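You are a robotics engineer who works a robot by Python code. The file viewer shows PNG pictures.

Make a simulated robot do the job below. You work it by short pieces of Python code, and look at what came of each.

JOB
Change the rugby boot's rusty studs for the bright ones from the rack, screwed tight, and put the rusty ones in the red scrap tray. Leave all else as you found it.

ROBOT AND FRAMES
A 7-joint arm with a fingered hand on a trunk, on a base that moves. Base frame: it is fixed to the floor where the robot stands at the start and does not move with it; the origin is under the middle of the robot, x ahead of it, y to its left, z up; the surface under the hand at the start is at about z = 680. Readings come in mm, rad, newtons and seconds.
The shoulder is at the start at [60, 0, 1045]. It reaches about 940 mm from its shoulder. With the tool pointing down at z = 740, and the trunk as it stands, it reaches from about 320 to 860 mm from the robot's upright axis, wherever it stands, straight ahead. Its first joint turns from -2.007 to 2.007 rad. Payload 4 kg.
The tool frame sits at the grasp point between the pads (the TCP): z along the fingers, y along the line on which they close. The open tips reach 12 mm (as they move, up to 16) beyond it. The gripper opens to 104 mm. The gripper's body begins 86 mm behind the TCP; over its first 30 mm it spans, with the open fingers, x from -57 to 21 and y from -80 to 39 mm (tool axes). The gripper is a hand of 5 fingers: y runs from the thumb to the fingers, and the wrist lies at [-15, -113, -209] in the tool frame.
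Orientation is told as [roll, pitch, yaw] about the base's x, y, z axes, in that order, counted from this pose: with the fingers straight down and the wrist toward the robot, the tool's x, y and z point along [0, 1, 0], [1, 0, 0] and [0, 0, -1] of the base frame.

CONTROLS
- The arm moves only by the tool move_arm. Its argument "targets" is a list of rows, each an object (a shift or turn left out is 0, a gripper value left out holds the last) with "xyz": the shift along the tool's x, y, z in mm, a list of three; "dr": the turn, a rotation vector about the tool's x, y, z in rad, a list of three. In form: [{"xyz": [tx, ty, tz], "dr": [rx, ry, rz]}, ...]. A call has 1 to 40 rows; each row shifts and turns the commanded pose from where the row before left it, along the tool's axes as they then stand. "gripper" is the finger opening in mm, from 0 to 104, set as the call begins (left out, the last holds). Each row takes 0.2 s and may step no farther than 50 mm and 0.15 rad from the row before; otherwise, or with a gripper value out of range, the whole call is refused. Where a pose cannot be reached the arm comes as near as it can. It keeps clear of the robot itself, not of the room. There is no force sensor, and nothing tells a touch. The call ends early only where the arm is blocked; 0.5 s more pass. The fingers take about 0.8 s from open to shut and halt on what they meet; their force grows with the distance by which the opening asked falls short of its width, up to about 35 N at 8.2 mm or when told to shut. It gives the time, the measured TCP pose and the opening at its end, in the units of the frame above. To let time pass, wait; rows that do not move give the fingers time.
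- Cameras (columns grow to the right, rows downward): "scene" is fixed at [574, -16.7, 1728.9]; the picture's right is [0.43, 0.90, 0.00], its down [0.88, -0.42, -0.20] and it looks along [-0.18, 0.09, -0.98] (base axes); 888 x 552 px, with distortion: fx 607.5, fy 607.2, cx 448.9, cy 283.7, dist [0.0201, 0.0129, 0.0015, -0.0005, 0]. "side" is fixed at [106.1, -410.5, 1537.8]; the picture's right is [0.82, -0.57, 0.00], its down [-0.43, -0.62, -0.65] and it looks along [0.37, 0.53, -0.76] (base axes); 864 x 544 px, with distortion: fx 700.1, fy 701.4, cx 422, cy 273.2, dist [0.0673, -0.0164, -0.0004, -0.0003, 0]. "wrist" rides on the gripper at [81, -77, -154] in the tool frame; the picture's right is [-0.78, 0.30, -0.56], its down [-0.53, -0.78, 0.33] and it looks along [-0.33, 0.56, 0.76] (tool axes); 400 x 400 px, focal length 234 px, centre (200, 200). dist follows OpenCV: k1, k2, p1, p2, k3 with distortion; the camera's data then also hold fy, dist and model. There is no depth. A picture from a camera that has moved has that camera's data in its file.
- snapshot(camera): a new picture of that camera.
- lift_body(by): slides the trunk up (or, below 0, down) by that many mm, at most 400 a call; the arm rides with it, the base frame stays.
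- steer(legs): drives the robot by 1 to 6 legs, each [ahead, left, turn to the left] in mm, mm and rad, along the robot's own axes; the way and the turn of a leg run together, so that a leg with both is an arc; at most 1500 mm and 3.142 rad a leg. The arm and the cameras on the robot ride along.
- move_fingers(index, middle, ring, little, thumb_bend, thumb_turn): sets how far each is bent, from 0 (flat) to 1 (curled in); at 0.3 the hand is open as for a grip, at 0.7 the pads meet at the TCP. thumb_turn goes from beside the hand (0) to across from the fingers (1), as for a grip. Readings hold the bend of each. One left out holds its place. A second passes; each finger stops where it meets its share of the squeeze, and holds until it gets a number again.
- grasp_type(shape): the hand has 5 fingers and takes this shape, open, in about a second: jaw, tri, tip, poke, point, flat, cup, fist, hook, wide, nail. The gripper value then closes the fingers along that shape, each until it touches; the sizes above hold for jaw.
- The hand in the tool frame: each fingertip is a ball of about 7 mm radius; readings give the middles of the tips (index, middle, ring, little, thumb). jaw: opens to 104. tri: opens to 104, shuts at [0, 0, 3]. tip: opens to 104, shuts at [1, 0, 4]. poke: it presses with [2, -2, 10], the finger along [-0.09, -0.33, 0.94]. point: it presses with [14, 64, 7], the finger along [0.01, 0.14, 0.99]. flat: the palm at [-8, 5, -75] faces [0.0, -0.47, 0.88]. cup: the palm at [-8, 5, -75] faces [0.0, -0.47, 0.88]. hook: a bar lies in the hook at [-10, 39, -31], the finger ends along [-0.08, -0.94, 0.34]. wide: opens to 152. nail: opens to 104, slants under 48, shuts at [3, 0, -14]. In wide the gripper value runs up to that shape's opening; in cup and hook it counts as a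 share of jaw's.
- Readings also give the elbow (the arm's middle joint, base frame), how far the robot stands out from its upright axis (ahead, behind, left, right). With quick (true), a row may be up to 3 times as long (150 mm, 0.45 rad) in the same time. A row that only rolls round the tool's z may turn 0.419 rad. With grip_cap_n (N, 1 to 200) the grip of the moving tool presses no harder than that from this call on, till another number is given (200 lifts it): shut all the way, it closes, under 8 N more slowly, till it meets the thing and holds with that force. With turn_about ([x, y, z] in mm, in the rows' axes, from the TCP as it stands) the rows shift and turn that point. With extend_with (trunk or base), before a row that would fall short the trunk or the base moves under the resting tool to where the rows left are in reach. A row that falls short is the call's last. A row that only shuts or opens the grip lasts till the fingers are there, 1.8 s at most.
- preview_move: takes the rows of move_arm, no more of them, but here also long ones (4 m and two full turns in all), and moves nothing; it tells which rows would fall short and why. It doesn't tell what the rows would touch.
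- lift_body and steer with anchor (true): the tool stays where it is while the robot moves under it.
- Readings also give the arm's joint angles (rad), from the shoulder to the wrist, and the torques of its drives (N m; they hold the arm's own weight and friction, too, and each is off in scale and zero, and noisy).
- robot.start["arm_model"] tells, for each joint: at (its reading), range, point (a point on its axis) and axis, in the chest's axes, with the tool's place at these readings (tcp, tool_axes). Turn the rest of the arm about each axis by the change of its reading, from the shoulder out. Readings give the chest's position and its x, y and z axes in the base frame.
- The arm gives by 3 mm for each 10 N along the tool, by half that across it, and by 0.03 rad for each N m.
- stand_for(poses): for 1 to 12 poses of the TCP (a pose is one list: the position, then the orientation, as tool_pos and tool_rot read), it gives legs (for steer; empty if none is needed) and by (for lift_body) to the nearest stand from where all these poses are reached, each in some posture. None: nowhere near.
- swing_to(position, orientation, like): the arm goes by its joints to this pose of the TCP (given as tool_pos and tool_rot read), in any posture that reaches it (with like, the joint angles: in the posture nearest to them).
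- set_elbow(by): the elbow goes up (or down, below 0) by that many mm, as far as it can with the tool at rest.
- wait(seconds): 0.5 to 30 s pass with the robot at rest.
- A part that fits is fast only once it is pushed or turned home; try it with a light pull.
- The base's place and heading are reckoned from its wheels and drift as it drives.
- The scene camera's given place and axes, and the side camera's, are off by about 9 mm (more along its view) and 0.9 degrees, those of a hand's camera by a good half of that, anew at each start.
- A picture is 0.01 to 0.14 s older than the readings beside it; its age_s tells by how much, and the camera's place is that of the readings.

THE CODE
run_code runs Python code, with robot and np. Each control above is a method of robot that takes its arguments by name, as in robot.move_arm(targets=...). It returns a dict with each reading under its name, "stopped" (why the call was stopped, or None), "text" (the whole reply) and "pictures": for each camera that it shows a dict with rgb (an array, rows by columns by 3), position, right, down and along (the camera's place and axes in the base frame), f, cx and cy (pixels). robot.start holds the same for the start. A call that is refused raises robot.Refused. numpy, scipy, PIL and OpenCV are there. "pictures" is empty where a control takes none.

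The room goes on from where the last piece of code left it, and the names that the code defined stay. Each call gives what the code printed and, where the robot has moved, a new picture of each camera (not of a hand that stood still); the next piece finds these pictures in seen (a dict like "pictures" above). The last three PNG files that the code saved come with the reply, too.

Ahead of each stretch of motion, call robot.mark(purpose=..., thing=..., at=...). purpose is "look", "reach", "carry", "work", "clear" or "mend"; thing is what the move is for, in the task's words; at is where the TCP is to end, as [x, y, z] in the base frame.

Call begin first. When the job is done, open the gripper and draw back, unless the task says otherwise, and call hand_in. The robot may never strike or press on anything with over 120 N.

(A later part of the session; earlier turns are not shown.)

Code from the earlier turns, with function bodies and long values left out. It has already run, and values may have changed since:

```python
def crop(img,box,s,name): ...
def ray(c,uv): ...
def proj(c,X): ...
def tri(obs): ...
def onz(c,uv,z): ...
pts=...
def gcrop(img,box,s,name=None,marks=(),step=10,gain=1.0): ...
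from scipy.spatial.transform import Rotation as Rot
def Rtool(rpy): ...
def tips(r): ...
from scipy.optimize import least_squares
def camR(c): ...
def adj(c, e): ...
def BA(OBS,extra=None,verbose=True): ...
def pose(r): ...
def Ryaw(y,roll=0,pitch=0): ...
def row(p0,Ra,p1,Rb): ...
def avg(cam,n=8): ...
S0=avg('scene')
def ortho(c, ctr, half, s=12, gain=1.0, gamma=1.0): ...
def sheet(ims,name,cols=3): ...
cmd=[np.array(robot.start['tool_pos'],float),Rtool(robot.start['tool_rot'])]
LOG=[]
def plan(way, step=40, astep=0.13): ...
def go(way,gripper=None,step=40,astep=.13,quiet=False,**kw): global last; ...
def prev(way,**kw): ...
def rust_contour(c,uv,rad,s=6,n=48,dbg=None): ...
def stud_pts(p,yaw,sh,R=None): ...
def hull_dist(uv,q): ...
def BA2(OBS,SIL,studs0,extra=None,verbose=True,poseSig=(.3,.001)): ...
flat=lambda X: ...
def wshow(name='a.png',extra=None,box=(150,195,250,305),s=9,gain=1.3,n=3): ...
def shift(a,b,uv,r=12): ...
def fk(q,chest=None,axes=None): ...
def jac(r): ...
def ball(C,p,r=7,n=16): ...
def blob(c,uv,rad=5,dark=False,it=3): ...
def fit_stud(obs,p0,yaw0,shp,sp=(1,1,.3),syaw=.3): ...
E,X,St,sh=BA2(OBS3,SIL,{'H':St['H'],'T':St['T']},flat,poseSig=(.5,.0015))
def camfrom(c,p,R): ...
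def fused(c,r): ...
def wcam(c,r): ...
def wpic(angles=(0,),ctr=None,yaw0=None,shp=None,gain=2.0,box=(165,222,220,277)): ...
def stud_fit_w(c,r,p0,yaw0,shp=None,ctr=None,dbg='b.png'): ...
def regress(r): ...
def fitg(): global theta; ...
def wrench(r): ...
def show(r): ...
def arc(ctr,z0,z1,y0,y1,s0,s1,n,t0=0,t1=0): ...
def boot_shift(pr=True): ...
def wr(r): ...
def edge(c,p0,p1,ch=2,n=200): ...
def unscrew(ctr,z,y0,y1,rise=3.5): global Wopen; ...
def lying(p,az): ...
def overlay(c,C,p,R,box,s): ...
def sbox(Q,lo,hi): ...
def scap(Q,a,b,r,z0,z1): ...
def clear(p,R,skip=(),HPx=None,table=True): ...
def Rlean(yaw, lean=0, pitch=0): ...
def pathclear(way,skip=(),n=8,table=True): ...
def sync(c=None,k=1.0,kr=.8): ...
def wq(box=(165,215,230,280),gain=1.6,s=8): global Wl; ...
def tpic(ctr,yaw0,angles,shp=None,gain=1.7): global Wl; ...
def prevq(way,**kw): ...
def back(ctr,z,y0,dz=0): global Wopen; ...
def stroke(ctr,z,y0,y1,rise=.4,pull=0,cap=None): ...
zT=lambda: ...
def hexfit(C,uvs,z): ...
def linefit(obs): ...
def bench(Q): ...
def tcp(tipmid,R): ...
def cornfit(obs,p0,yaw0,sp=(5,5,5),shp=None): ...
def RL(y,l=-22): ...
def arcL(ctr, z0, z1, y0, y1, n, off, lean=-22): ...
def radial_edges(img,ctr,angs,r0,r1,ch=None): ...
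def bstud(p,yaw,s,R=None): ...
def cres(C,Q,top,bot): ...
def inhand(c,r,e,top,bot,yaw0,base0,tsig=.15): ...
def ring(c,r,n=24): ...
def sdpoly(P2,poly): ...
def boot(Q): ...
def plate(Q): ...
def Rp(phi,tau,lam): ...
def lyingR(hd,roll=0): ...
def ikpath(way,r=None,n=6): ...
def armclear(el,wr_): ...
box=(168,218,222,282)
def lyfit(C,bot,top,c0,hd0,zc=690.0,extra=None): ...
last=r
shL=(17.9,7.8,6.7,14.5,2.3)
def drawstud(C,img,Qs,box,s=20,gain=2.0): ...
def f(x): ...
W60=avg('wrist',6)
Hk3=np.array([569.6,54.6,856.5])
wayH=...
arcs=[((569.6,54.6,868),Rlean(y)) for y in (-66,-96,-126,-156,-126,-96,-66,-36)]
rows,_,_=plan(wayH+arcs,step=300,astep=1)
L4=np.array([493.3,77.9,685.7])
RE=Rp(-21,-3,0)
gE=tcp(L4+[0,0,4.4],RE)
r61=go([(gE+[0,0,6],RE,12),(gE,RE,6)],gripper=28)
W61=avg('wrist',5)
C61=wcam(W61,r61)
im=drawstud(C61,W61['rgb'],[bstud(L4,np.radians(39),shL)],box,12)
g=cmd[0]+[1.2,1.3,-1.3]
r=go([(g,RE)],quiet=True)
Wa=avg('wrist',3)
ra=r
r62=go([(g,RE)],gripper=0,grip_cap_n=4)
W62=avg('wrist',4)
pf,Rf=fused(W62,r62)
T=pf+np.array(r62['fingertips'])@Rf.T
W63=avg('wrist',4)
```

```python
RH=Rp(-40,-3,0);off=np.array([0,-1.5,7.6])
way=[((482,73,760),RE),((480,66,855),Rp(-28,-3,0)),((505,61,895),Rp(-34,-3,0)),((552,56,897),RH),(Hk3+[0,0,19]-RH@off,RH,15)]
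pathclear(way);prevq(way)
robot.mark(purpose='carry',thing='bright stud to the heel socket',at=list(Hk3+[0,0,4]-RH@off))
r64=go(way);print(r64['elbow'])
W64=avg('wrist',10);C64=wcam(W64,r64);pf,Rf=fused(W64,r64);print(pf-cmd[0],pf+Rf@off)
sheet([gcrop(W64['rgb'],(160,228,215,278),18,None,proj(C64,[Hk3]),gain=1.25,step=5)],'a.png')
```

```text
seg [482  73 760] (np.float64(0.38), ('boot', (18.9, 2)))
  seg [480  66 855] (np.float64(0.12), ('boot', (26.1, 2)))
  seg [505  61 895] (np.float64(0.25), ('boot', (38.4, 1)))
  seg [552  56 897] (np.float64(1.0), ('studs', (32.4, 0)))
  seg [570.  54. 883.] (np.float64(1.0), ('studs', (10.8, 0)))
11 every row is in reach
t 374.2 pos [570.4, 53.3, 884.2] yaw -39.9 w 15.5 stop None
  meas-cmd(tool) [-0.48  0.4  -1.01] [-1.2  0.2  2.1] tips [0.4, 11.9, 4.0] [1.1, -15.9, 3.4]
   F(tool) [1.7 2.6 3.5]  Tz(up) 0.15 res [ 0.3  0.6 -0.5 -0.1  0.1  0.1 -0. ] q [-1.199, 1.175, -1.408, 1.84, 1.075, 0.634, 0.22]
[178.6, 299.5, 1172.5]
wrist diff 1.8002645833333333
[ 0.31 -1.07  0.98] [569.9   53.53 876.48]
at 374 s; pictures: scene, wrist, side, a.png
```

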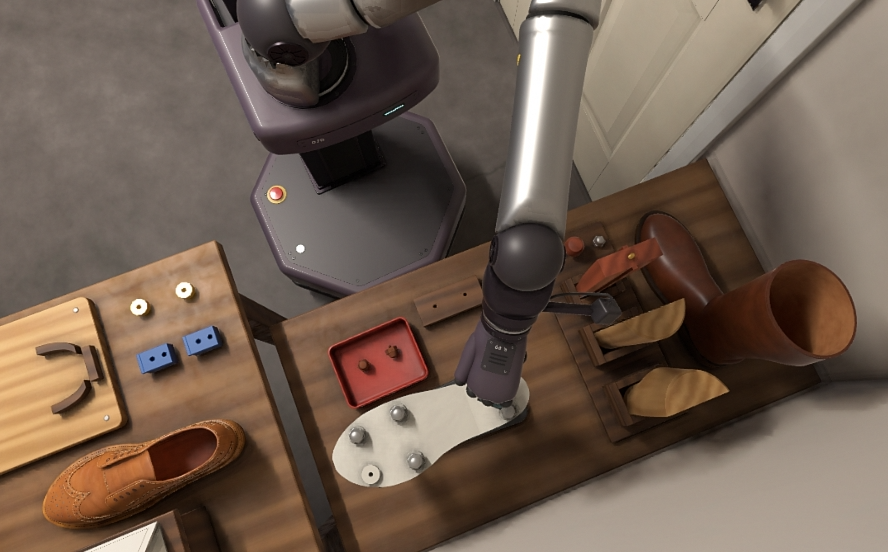

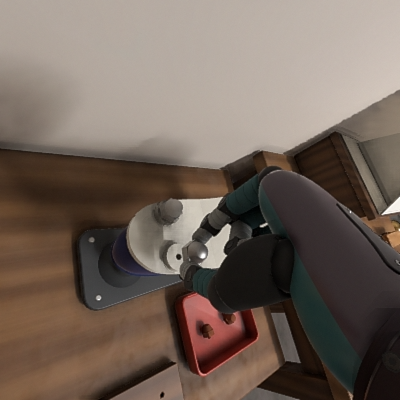

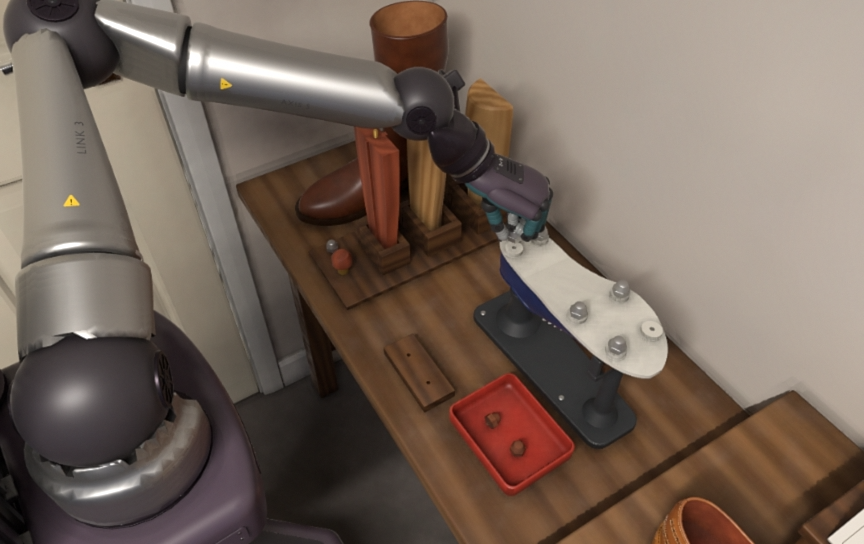

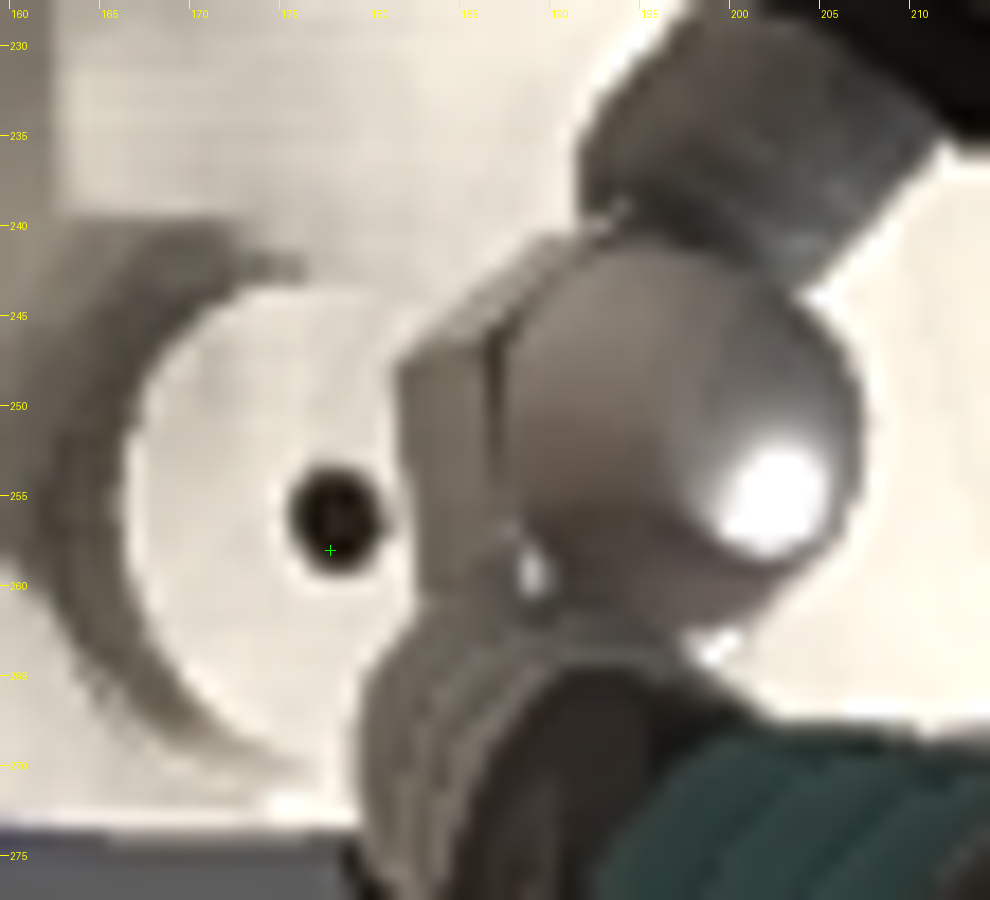

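```python
def fitup(C,top,bot,edge,base0,yaw0,zs=.05,tilt=True):
    def f(x):
        R=Rot.from_rotvec([x[4],x[5],0]).as_matrix();Q=bstud(x[:3],x[3],shL,R)
        return np.concatenate([cres(C,Q,top,bot)/.4,hull_dist(proj(C,Q),np.array(edge))/.3,[(x[2]-base0[2])/zs],x[4:6]/(.06 if tilt else 1e-4)])
    s=least_squares(f,np.r_[base0,np.radians(yaw0),0,0],loss='soft_l1');x=s.x;R=Rot.from_rotvec([x[4],x[5],0]).as_matrix()
    print('base',x[:3].round(2),'flats',np.degrees(x[3]).round(1),'axis',R[:,2].round(3)*100,'rms',np.sqrt(np.mean(s.fun**2)).round(2));return x,R
Ca=wcam(Wa,ra);pa,Ra=fused(Wa,ra)
ea=radial_edges(Wa['rgb'],(201,249.5),np.arange(-80,20,10),4.5,11)
xa,Rxa=fitup(Ca,[(186.8,244),(194.8,237.3),(188.3,257.5),(199.7,263.8)],[(181.6,246.3),(183.1,259.2)],ea,L4,39)
print('standing, in tool',Ra.T@(xa[:3]-pa),'by command',RE.T@(xa[:3]-g))
e64=np.vstack([radial_edges(W64['rgb'],(200.5,252),np.arange(-50,50,10),4.5,11),radial_edges(W64['rgb'],(190,252),[140,150,160,170,180,190,215,225,235,245,255],5,12.5)[[2,3,4,5,6,7,8,9,10]]])
pf,Rf=fused(W64,r64)
for zt in (6.8,7.6,8.4):
    x64,R64=fitup(C64,[(186.6,245.8),(194.3,238.8),(188,259),(198.8,265)],[(181.3,247.8),(189.7,240.5),(182.7,260.7)],e64,pf+Rf@np.array([0,-1.5,zt]),20)
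    print('   in tool',(Rf.T@(x64[:3]-pf)).round(2),'hex mid',(Rf.T@(x64[:3]+3.9*R64[:,2]-pf)).round(2))
h=blob(W64,(178.1,256.3),4,dark=True);print(h,[onz(C64,h,z).round(2) for z in (855.7,856.5,857.3)])
x64,R64=fitup(C64,[(186.6,245.8),(194.3,238.8),(188,259),(198.8,265)],[(181.3,247.8),(189.7,240.5),(182.7,260.7)],e64,pf+Rf@np.array([0,-1.5,7.5]),20)
b6=(175,232,213,270)
sheet([drawstud(Ca,Wa['rgb'],[bstud(xa[:3],xa[3],shL,Rxa)],b6,20,1.7),drawstud(C64,W64['rgb'],[bstud(x64[:3],x64[3],shL,R64)],b6,20,1.3)],'a.png')
```

```text
base [493.97  77.62 685.7 ] flats 39.2 axis [ -2.5   0.4 100. ] rms 0.76
standing, in tool [ 0.18 -0.97  7.26] by command [-1.67 -0.59  6.8 ]
base [569.39  53.94 877.28] flats 20.4 axis [-0.7  9.7 99.5] rms 1.96
   in tool [-0.   -2.11  6.77] hex mid [ 0.26 -2.18  2.88]
base [569.43  53.51 876.48] flats 20.4 axis [-1.4  7.8 99.7] rms 1.93
   in tool [-0.31 -1.85  7.58] hex mid [-0.12 -1.89  3.69]
base [569.46  53.05 875.68] flats 20.3 axis [-2.   6.1 99.8] rms 1.9
   in tool [-0.64 -1.57  8.4 ] hex mid [-0.51 -1.58  4.5 ]
[180.39 256.07] [array([570.74,  50.99, 855.7 ]), array([570.7 ,  51.51, 856.5 ]), array([570.67,  52.03, 857.3 ])]
base [569.42  53.52 876.58] flats 20.4 axis [-1.1  8.5 99.6] rms 1.93
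at 374 s; pictures: a.png
```

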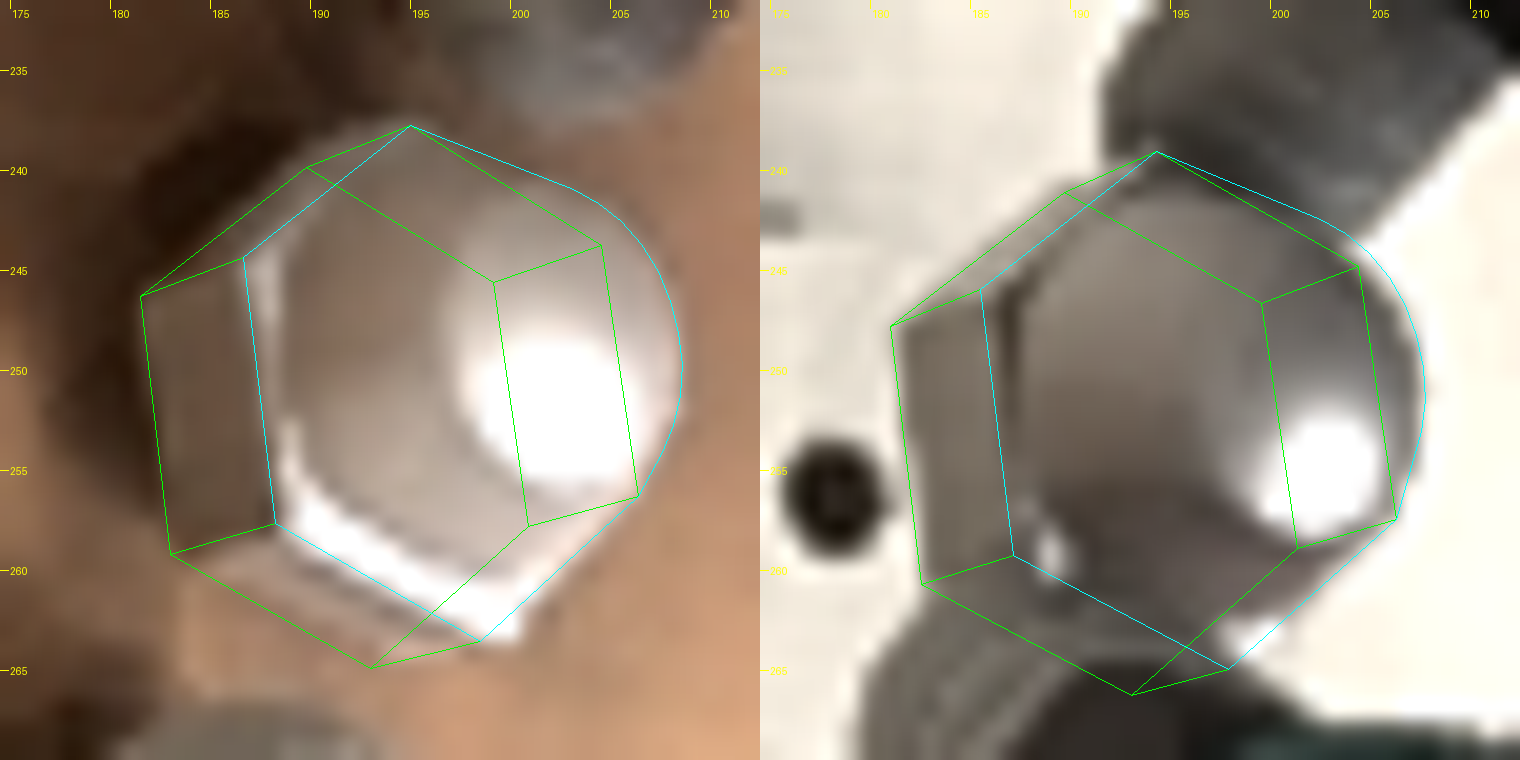

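```python
x64,R64=fitup(C64,[(186.6,245.8),(194.3,238.8),(188,259),(198.8,265)],[(181.3,247.8),(189.7,240.5),(182.7,260.7)],e64,pf+Rf@np.array([0,-1.5,7.5]),20,tilt=False)
hole=onz(C64,(178.1,256.3),856.5);sb=x64[:3];off=Rf.T@(sb-pf);print(hole,sb,off)
# boss rim fit in this picture
er=radial_edges(W64['rgb'],(178.1,256.5),np.arange(135,262,9),9,14.5)
P=np.array([onz(C64,q,856.5)[:2] for q in er]);print('boss r',np.linalg.norm(P-hole[:2],axis=1).round(1))
rb=np.median(np.linalg.norm(P-hole[:2],axis=1))
ctr=cmd[0]+cmd[1]@off+(hole-sb);zs=ctr[2];print(ctr)
TAU=-2
def poseS(z,yaw,c=None):
    c=ctr if c is None else c
    R=Rp(yaw,TAU,0);return (np.array([c[0],c[1],z])-R@off,R)
r65=go([poseS(zs+10,-40)+(6,),poseS(zs+6.3,-40)+(2,)])
W65=avg('wrist',10);C65=wcam(W65,r65);pf,Rf=fused(W65,r65);print(pf+Rf@off)
sheet([gcrop(W65['rgb'],(165,232,212,276),20,None,proj(C65,ring(hole,rb)),gain=1.4,step=5)],'a.png')
```

```text
base [569.21  54.23 876.58] flats 19.2 axis [ -0.   0. 100.] rms 1.96
[571.05  53.89 856.5 ] [569.21  54.23 876.58] [ 0.1  -2.47  7.46]
boss r [11.9 12.  11.9 11.9 11.9 11.8 11.8 11.9 11.6 12.  12.  11.9 11.9 12.  11.6]
[570.75  54.97 855.52]
t 375.4 pos [572.0, 52.4, 869.7] yaw -39.9 w 15.5 stop None
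  meas-cmd(tool) [-1.07  0.41 -0.33] [-0.7 -0.8  1.1] tips [0.4, 11.9, 4.0] [1.1, -15.9, 3.4]
   F(tool) [1.8 2.6 3.6]  Tz(up) 0.14 res [ 0.2  0.5 -0.4 -0.   0.1  0.  -0. ] q [-1.168, 1.189, -1.354, 1.833, 1.11, 0.606, 0.206]
wrist diff 15.487272916666667
[570.61  53.9  861.88]
at 375 s; pictures: scene, wrist, side, a.png
```

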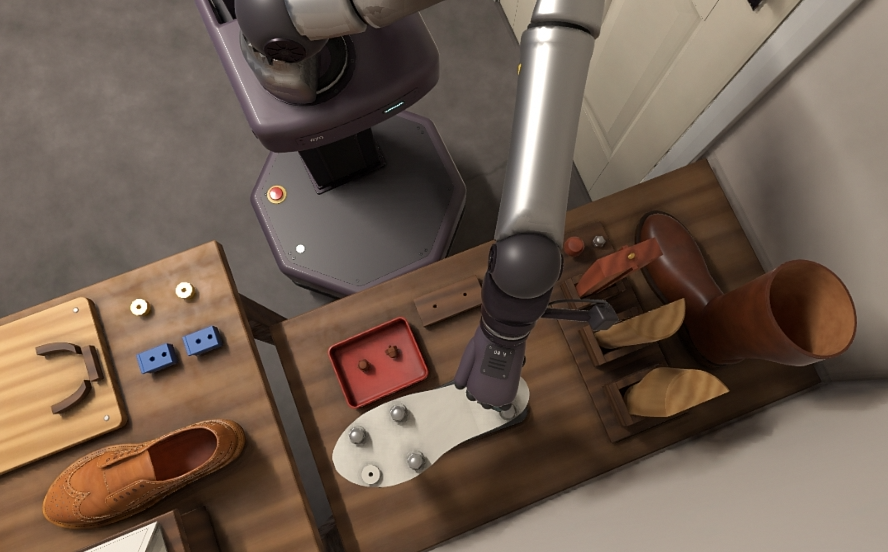

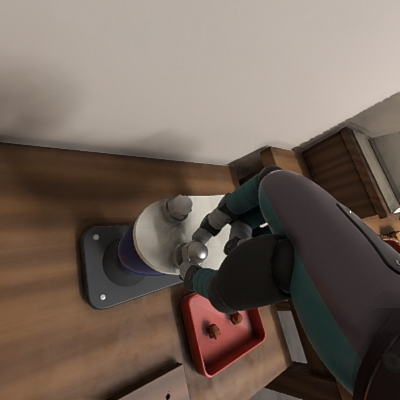

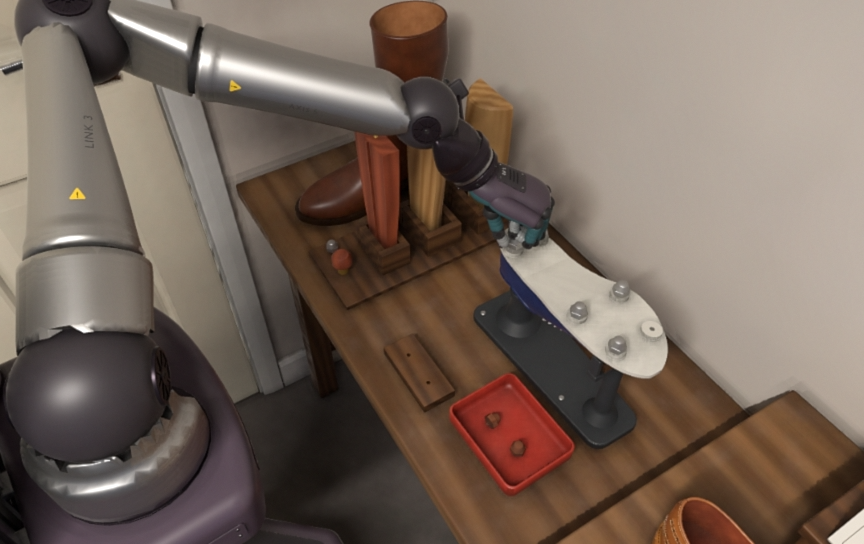

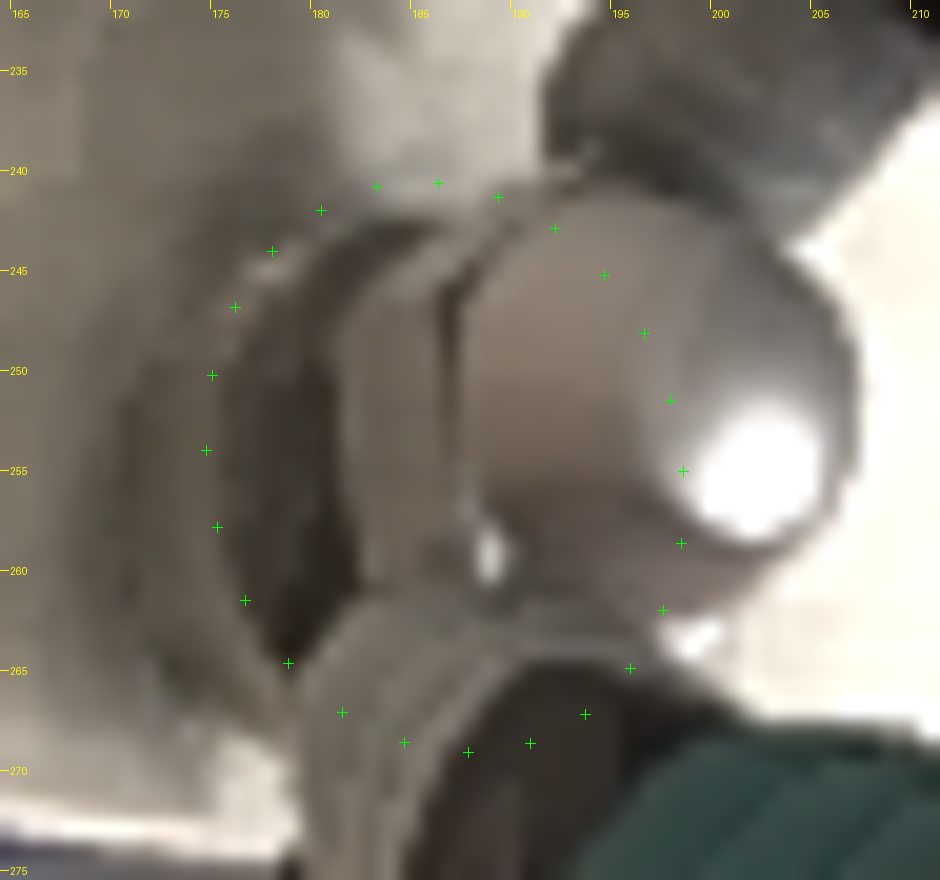

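```python
ctr=ctr+[.4,0,0]
def look(r,name=None,n=6,bx=(165,232,212,276),s=16,gain=1.4):
    W=avg('wrist',n);C=wcam(W,r);pf,Rf=fused(W,r);print('   base by pose',(pf+Rf@off).round(2));return W,gcrop(W['rgb'],bx,s,name,None,gain=gain,step=5)
r66=go([poseS(zs+4.5,-40)+(1,)])
W66,im=look(r66)
print(shift(W65,W66,(200,252),7),shift(W65,W66,(150,236),14))
sheet([gcrop(W65['rgb'],(165,232,212,276),16,None,gain=1.4,step=5),im],'a.png')
```

```text
t 376.1 pos [571.2, 52.6, 867.0] yaw -40.0 w 15.5 stop None
  meas-cmd(tool) [-1.68 -0.67  0.53] [1.9 2.2 0.1] tips [0.4, 11.9, 4.0] [1.2, -17.2, 2.6]
   F(tool) [2.4 6.1 4.2]  Tz(up) 0.15 res [ 0.3  0.2 -0.3 -0.1  0.1  0.  -0. ] q [-1.166, 1.19, -1.349, 1.833, 1.112, 0.602, 0.208]
wrist diff 2.2780666666666667
   base by pose [570.04  54.47 859.25]
Traceback (most recent call last):
  File "code153", line 6, in <module>
    W66,im=look(r66)
           ~~~~^^^^^
  File "code153", line 4, in look
    W=avg('wrist',n);C=wcam(W,r);pf,Rf=fused(W,r);print('   base by pose',(pf+Rf@off).round(2));return W,gcrop(W['rgb'],bx,s,name,None,gain=gain,step=5)
                                                                                                         ~~~~~^^^^^^^^^^^^^^^^^^^^^^^^^^^^^^^^^^^^^^^^^^
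  File "code3", line 11, in gcrop
    for m in marks:
             ^^^^^
TypeError: 'NoneType' object is not iterable
at 376 s; pictures: scene, wrist, side
```

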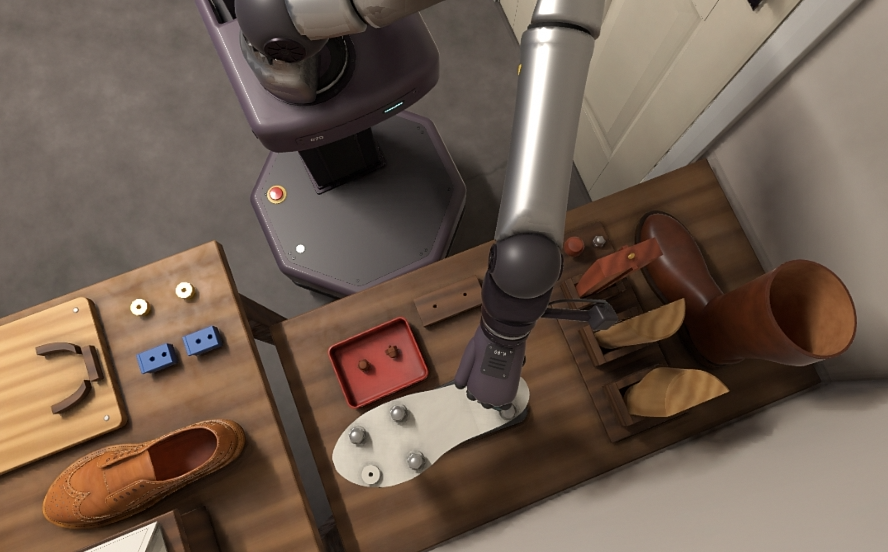

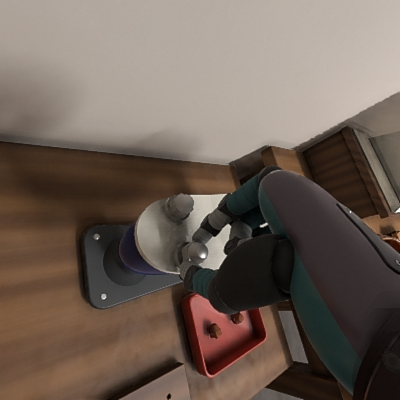

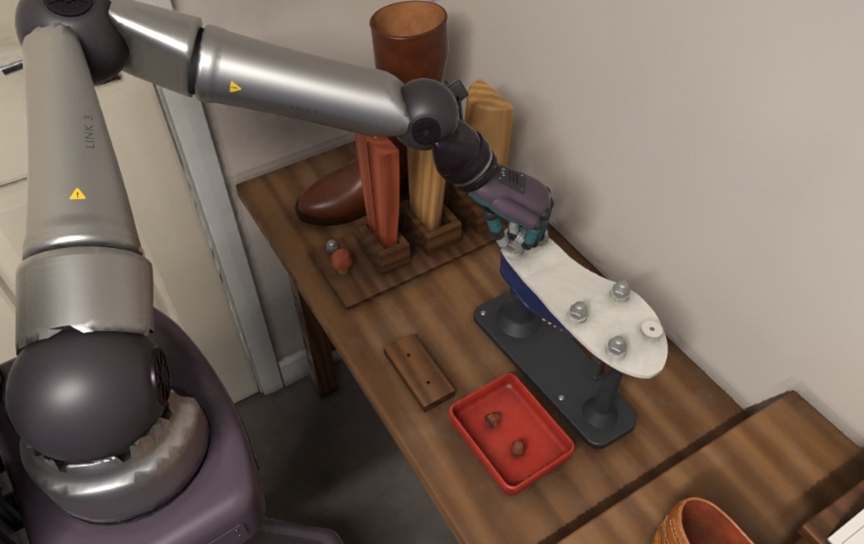

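```python
def look(r,n=6,bx=(165,232,212,276),s=16,gain=1.4):
    W=avg('wrist',n);pf,Rf=fused(W,r);print('   base by pose',(pf+Rf@off).round(2));return W,gcrop(W['rgb'],bx,s,None,gain=gain,step=5)
W66,im=look(r66)
print('stud',shift(W65,W66,(200,252),7),'neighbour',shift(W65,W66,(179,207),14),'screw',shift(W65,W66,(96,237),8),'tray',shift(W65,W66,(214,331),10))
C66=wcam(W65,r65)
for P in ([612,52,866],[554,84.7,693.5]):
    u0=proj(C66,P)[0];print([ (proj(C66,np.array(P)-d)[0]-u0).round(2) for d in np.eye(3)])
sheet([gcrop(W65['rgb'],(165,232,212,276),16,None,gain=1.4,step=5),im],'a.png')
```

```text
wrist diff 6.747070833333333
   base by pose [570.04  54.47 859.25]
stud (array([0.34, 0.22], dtype=float32), 0.955) neighbour (array([ 1.68, -1.22], dtype=float32), 0.979) screw (array([ 0.79, -0.2 ], dtype=float32), 0.977) tray (array([ 0.95, -0.42], dtype=float32), 0.949)
[array([0.31, 1.09]), array([ 0.95, -0.11]), array([-0.6 ,  0.39])]
[array([0.15, 0.82]), array([ 0.82, -0.27]), array([-0.21,  0.04])]
at 376 s; pictures: a.png
```

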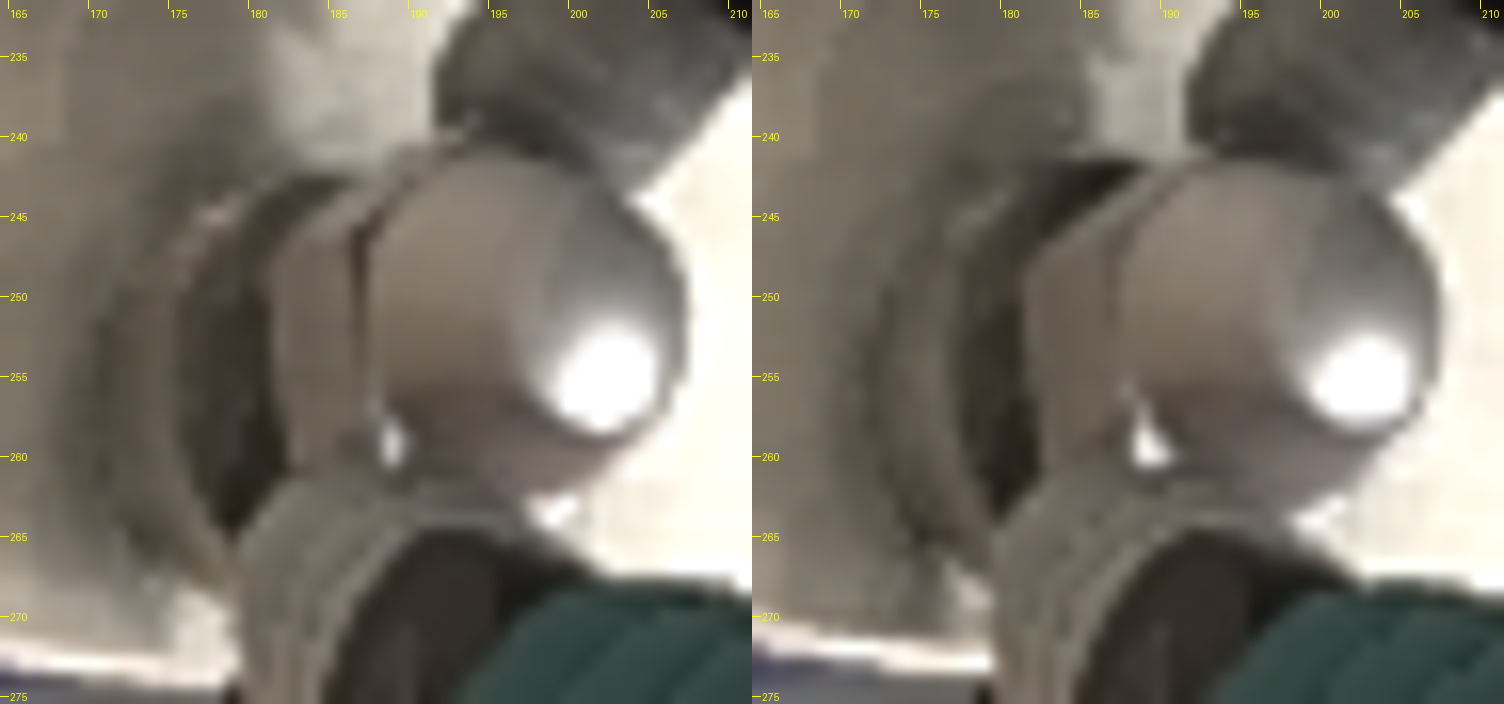

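```python
ctr=ctr+[-.9,.75,0]
robot.mark(purpose='work',thing='screw bright stud into the heel socket',at=list(poseS(zs,-156)[0]))
def arcS(z0,z1,y0,y1,n): return [poseS(z0+(z1-z0)*i/n,y0+(y1-y0)*i/n)+(50,.15) for i in range(1,n+1)]
r67=go([poseS(zs+3.9,-40)]+arcS(zs+3.9,zs+3.75,-40,-88,10))
W67,im=look(r67)
sheet([gcrop(W66['rgb'],(165,232,212,276),16,None,gain=1.4,step=5),im],'a.png')
```

```text
t 378.7 pos [570.0, 52.1, 865.9] yaw -88.1 w 15.8 stop None
  meas-cmd(tool) [-0.28  1.36  0.96] [-6.1 -1.2 -1.1] tips [0.4, 11.9, 4.0] [0.9, -16.2, 3.6]
   F(tool) [1.2 2.7 1.1]  Tz(up) -0.10 res [ 0.7  0.5 -0.6 -0.5  0.1  0.1 -0. ] q [-1.075, 1.489, -1.566, 1.473, 0.852, 1.304, 1.23]
wrist diff 1.9530791666666667
   base by pose [569.81  54.6  858.26]
at 379 s; pictures: scene, wrist, side, a.png
```

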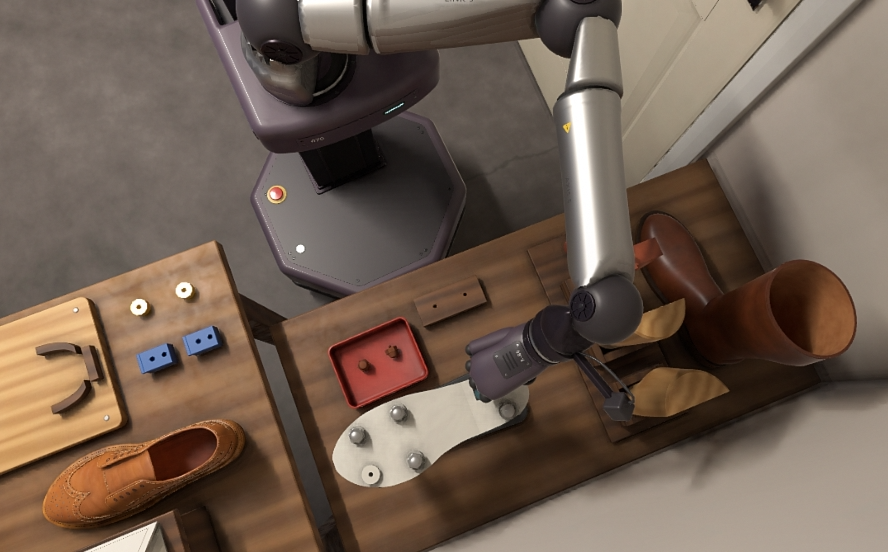

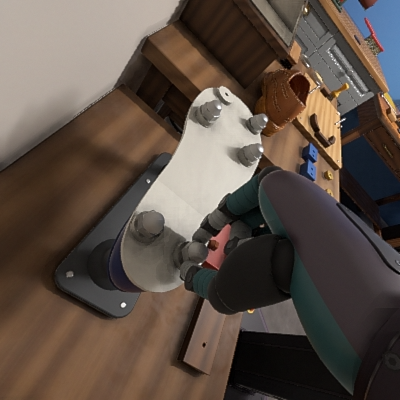

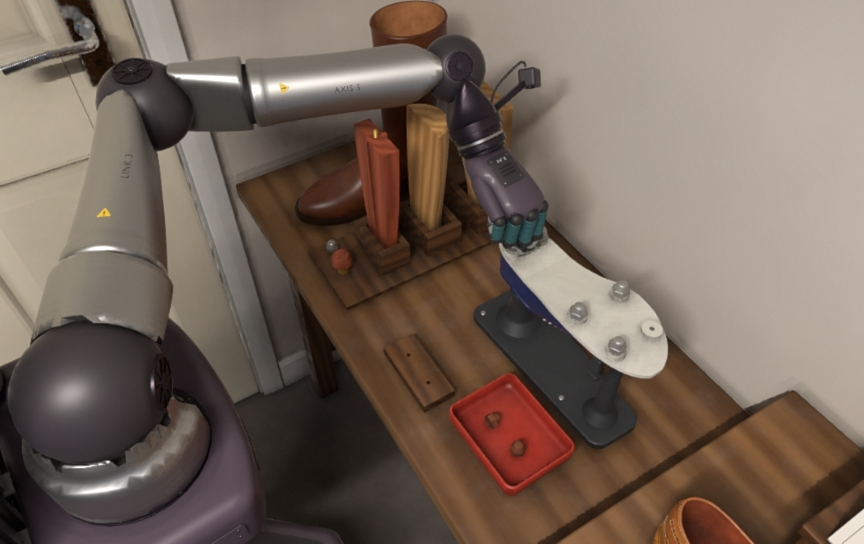

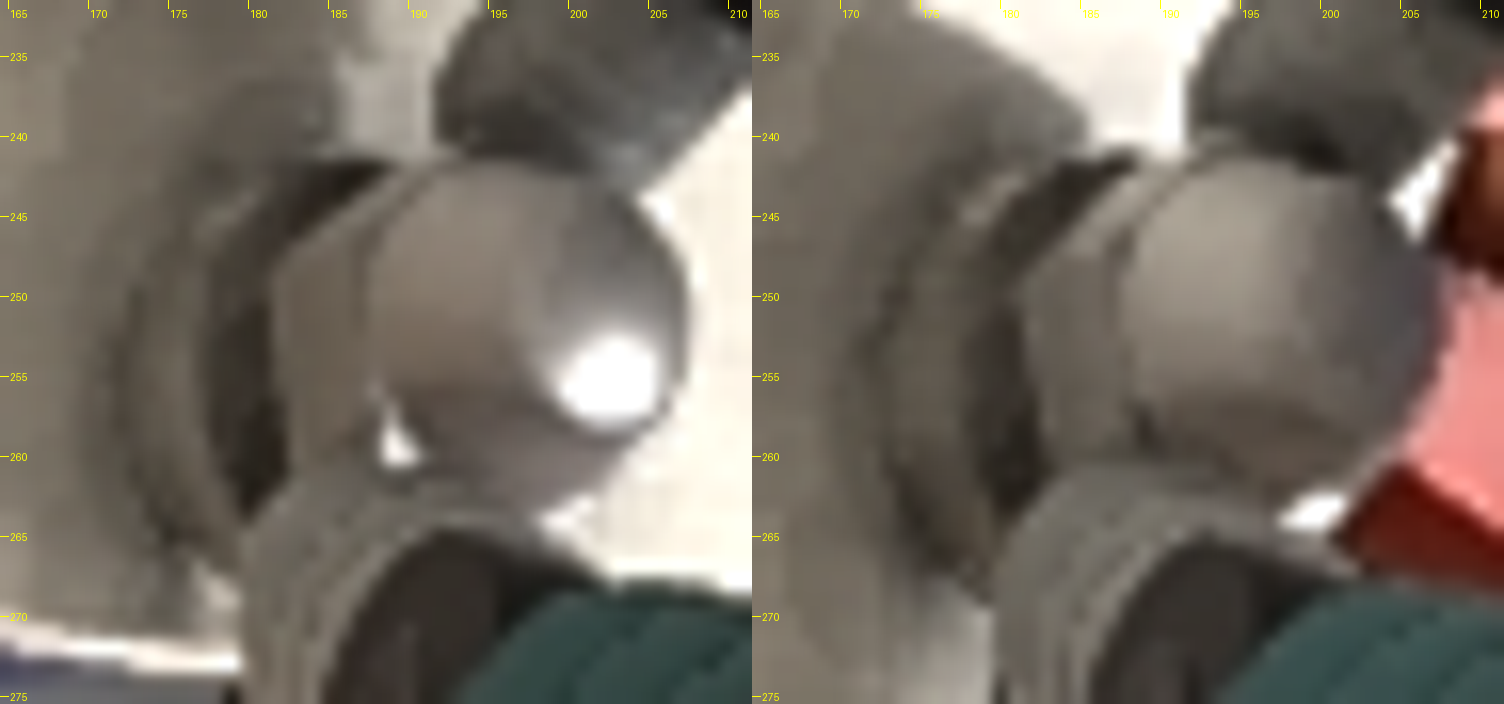

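```python
ctr=ctr+[0,.5,0]
way=arcS(zs+3.75,zs+3.2,-88,-152,10);prevq(way)
r68=go(way);print('out of reach' in r68['text'])
W68,im=look(r68)
r69=go([poseS(zs+5.7,-152)+(1.3,)])
W69,im2=look(r69)
print('stud',shift(W68,W69,(198,252),8),'boot',shift(W68,W69,(170,262),10))
sheet([im,im2],'a.png')
```

```text
10 every row is in reach
t 381.3 pos [568.0, 54.8, 866.5] yaw -152.2 w 15.8 stop None
  meas-cmd(tool) [ 0.3   0.46 -0.22] [-6.   7.1 -3. ] tips [0.4, 11.9, 4.0] [0.9, -16.2, 3.6]
   F(tool) [ 0.5 -0.1 -0.1]  Tz(up) -0.26 res [ 0.9 -0.2  0.1 -0.3  0.1  0.1 -0. ] q [-0.661, 1.379, -1.293, 0.963, 0.77, 1.957, 2.33]
False
wrist diff 11.68009375
   base by pose [570.47  55.43 858.83]
t 382.3 pos [569.8, 52.8, 867.4] yaw -152.2 w 15.5 stop None
  meas-cmd(tool) [ 2.91 -0.26  1.35] [-1.4  0.5 -3.1] tips [-0.2, 13.2, 4.3] [-0.2, -15.9, 3.5]
   F(tool) [ 0.8 -0.4 -5.7]  Tz(up) -0.02 res [-0.1 -0.4 -0.2  0.5  0.  -0.  -0. ] q [-0.654, 1.344, -1.237, 0.969, 0.723, 1.934, 2.349]
wrist diff 2.298302083333333
   base by pose [571.62  54.3  859.77]
stud (array([-0.75, -0.09], dtype=float32), 0.993) boot (array([-0.12,  0.04], dtype=float32), 0.918)
at 382 s; pictures: scene, wrist, side, a.png
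```

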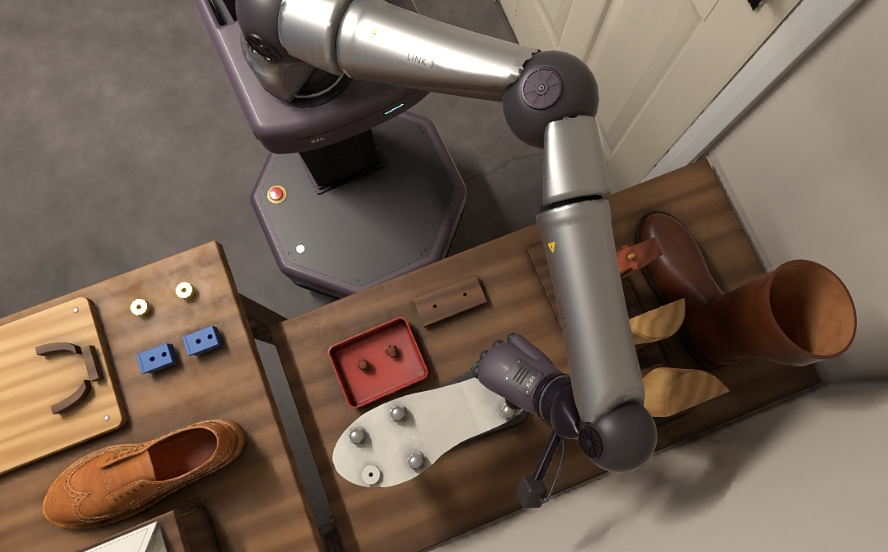

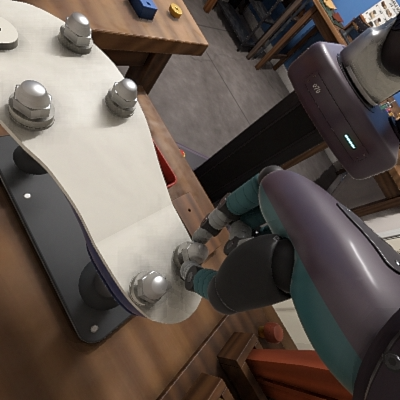

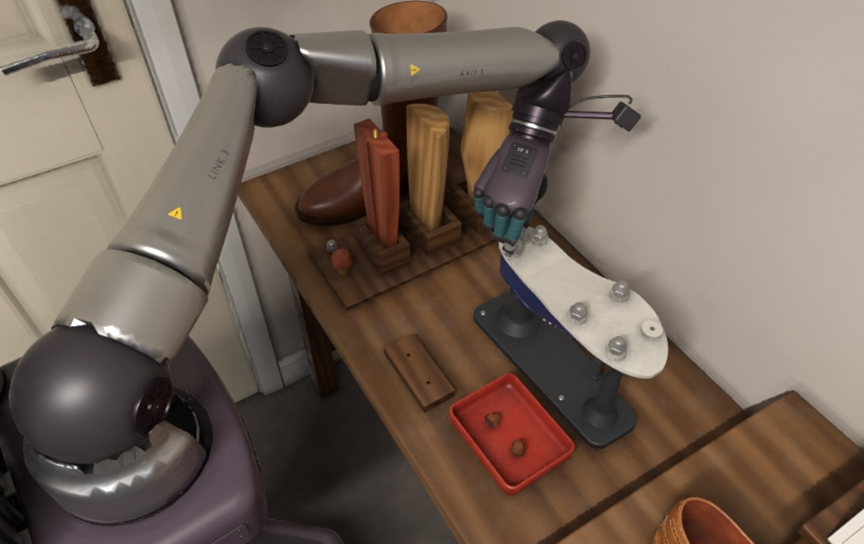

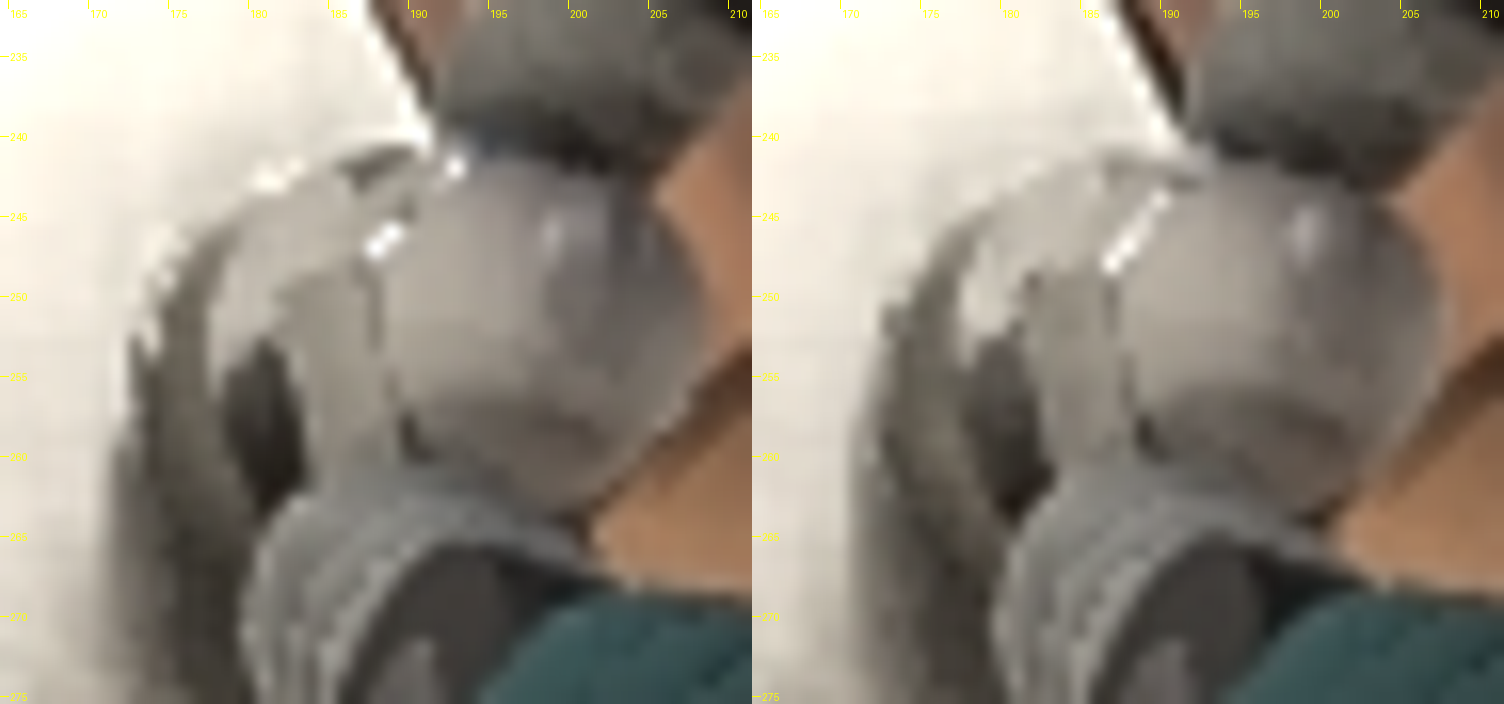

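```python
def resync(k=.6):
    global Wopen
    c=dict(robot.snapshot(camera='wrist')['pictures']['wrist']);p,R=fused(c,last);d=p-cmd[0];rv=Rot.from_matrix(R@cmd[1].T).as_rotvec()
    cmd[0]=cmd[0]+k*d;cmd[1]=Rot.from_rotvec(rv*(.5 if np.abs(rv).max()<.02 else 1)).as_matrix()@cmd[1];Wopen=c;return d
def yawnow(): return np.degrees(np.arctan2(cmd[1][1,1],cmd[1][0,1]))
def back2(z,y0,gr=31):
    yn=yawnow()
    r=go([poseS(z+.3,yn)]+arcS(z+.3,z,yn,y0,int(np.ceil(abs(yn-y0)/8.3))),gripper=gr,quiet=True)
    assert 'out of reach' not in r['text'] and not r['stopped'],r['text']
    print('back: drift',resync().round(1),'t',r['clock']);return r
def shut(z,y,cap=5): return go([poseS(z,y)],gripper=0,grip_cap_n=cap,quiet=True)
def turn(z0,z1,y0,y1,stepdeg=8.3):
    r=go(arcS(z0,z1,y0,y1,int(np.ceil(abs(y1-y0)/stepdeg))),quiet=True)
    F,Tz=wr(r);print('  turn to',y1,'tips',r['fingertips'][0],r['fingertips'][4],'F',F.round(1),'Tz %.2f'%Tz,'t',r['clock'],'SHORT' if 'out of reach' in r['text'] else '',r['stopped'] or '');return r
def pic(gain=1.4,bx=(168,230,214,276),s=10):
    global Wl
    Wl=dict(robot.snapshot(camera='wrist')['pictures']['wrist']);return gcrop(Wl['rgb'],bx,s,None,gain=gain,step=10)
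ctr=np.array([570.2,55.6,856.5]);off=np.array([0,-1.2,7.4]);zb=858.3
back2(zb,-37);ims=[pic()]
Wo=avg('wrist',4);Co=wcam(Wo,last);ro=last
ims.append(drawstud(Co,Wo['rgb'],[bstud(np.array([570,54.7,858.5]),np.radians(-150),shL)],(168,230,214,276),10,1.4))
sheet(ims,'a.png')
```

```text
back: drift [-0.2 -1.5 -0. ] t 386.1
wrist diff 1.2181333333333333
at 386 s; pictures: scene, wrist, side, a.png
```

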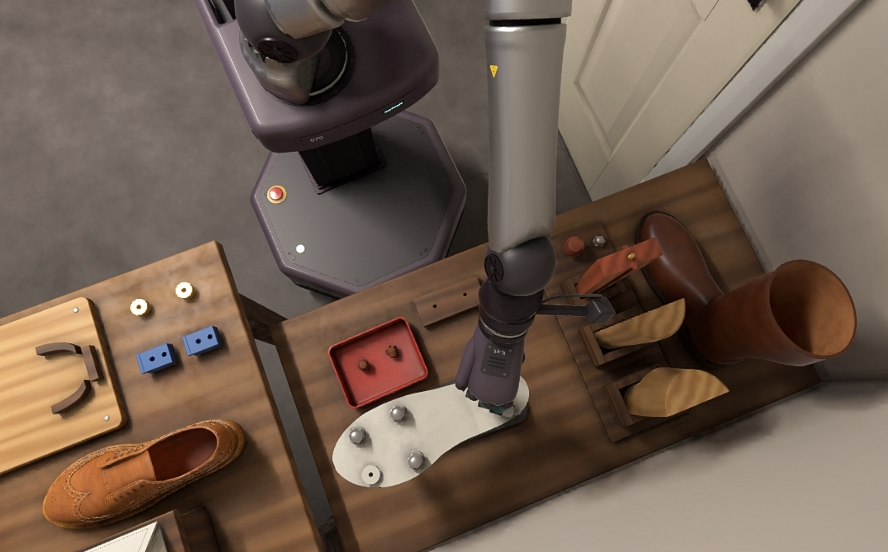

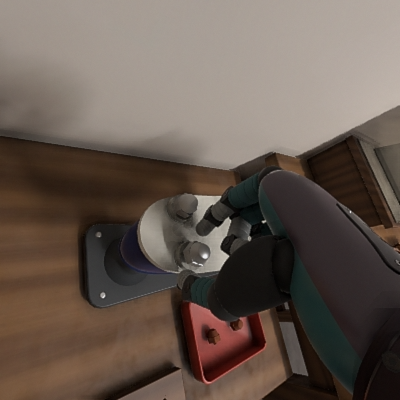

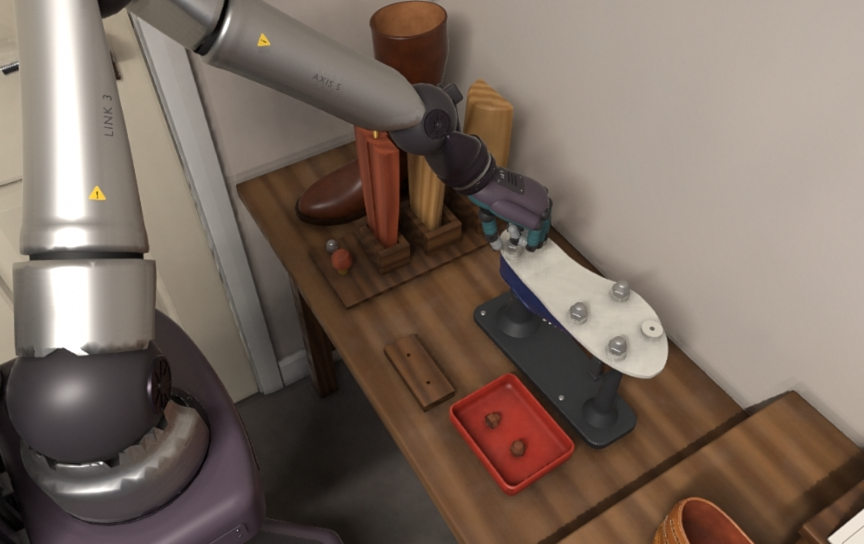

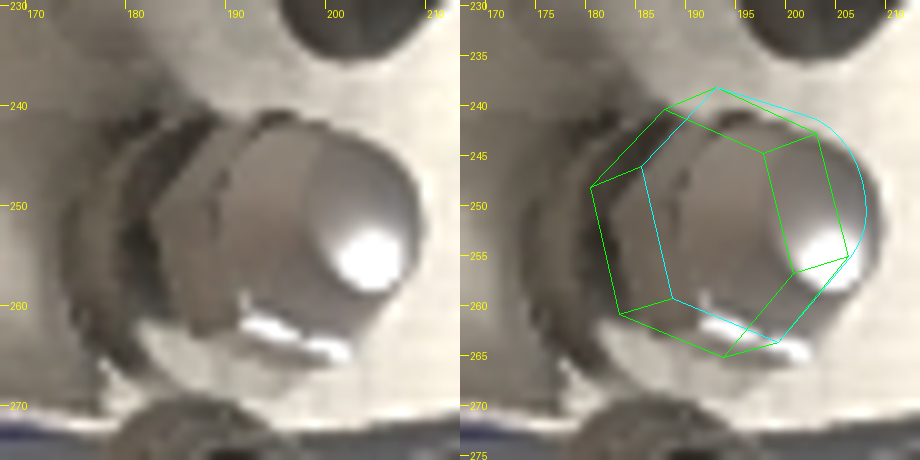

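```python
pf,Rf=fused(Wo,ro)
eo=radial_edges(Wo['rgb'],(202,252.5),np.arange(-80,30,10),4.5,11)
for z in (858,859,860):
    xo,_=fitup(Co,[(188.3,248.5),(195.5,240.5),(191.5,261.7),(202.5,265.5)],[(182.5,250.7),(190.3,242),(186,263)],eo,np.array([569,54,z]),-150,tilt=False);print('  tool',(Rf.T@(xo[:3]-pf)).round(2))
print(pf,cmd[0])
sc=avg('scene',6);sd=avg('side',6);Cs=adj(sc,E['scene']);Cd=adj(sd,E['side'])
print([shift(S0,sc,pts[k][0]) for k in('b2','b1','b3')])
er=radial_edges(Wo['rgb'],(190.5,254),np.arange(140,245,9),9.5,14.5)
P=np.array([onz(Co,q,856.5)[:2] for q in er]);s=least_squares(lambda c:np.linalg.norm(P-c,axis=1)-11.9,[569,54]);print('boss centre',s.x,s.fun.round(1))
u,v=proj(Cd,[569.6,54.6,862])[0].astype(int)
sheet([gcrop(Wo['rgb'],(168,230,214,276),16,None,er,gain=1.4),gcrop(sd['rgb'],(u-20,v-20,u+20,v+20),18,None,proj(Cd,ring([569.6,54.6,856.5],11.9)),gain=1.2)],'a.png')
```

```text
base [568.01  52.83 858.  ] flats -149.2 axis [ -0.   0. 100.] rms 0.82
  tool [-2.16 -2.06  7.67]
base [567.92  53.64 859.  ] flats -149.4 axis [ -0.   0. 100.] rms 0.94
  tool [-1.58 -2.58  6.64]
base [567.82  54.44 859.99] flats -149.8 axis [ -0.   0. 100.] rms 1.07
  tool [-1.01 -3.1   5.62]
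[570.74  53.53 865.73] [570.82  54.13 865.73]
scene diff 0.7978311191626409
side diff 0.8329978837599855
[(array([-0.11, -0.5 ], dtype=float32), 0.99), (array([ 0.2 , -0.37], dtype=float32), 0.94), (array([ 0.02, -0.29], dtype=float32), 0.954)]
boss centre [569.74  52.86] [-0.2 -0.8  0.8  0.9  0.6 -0.  -1.6 -0.1 -0.3  0.8  0.2 -0.2]
at 386 s; pictures: a.png
```

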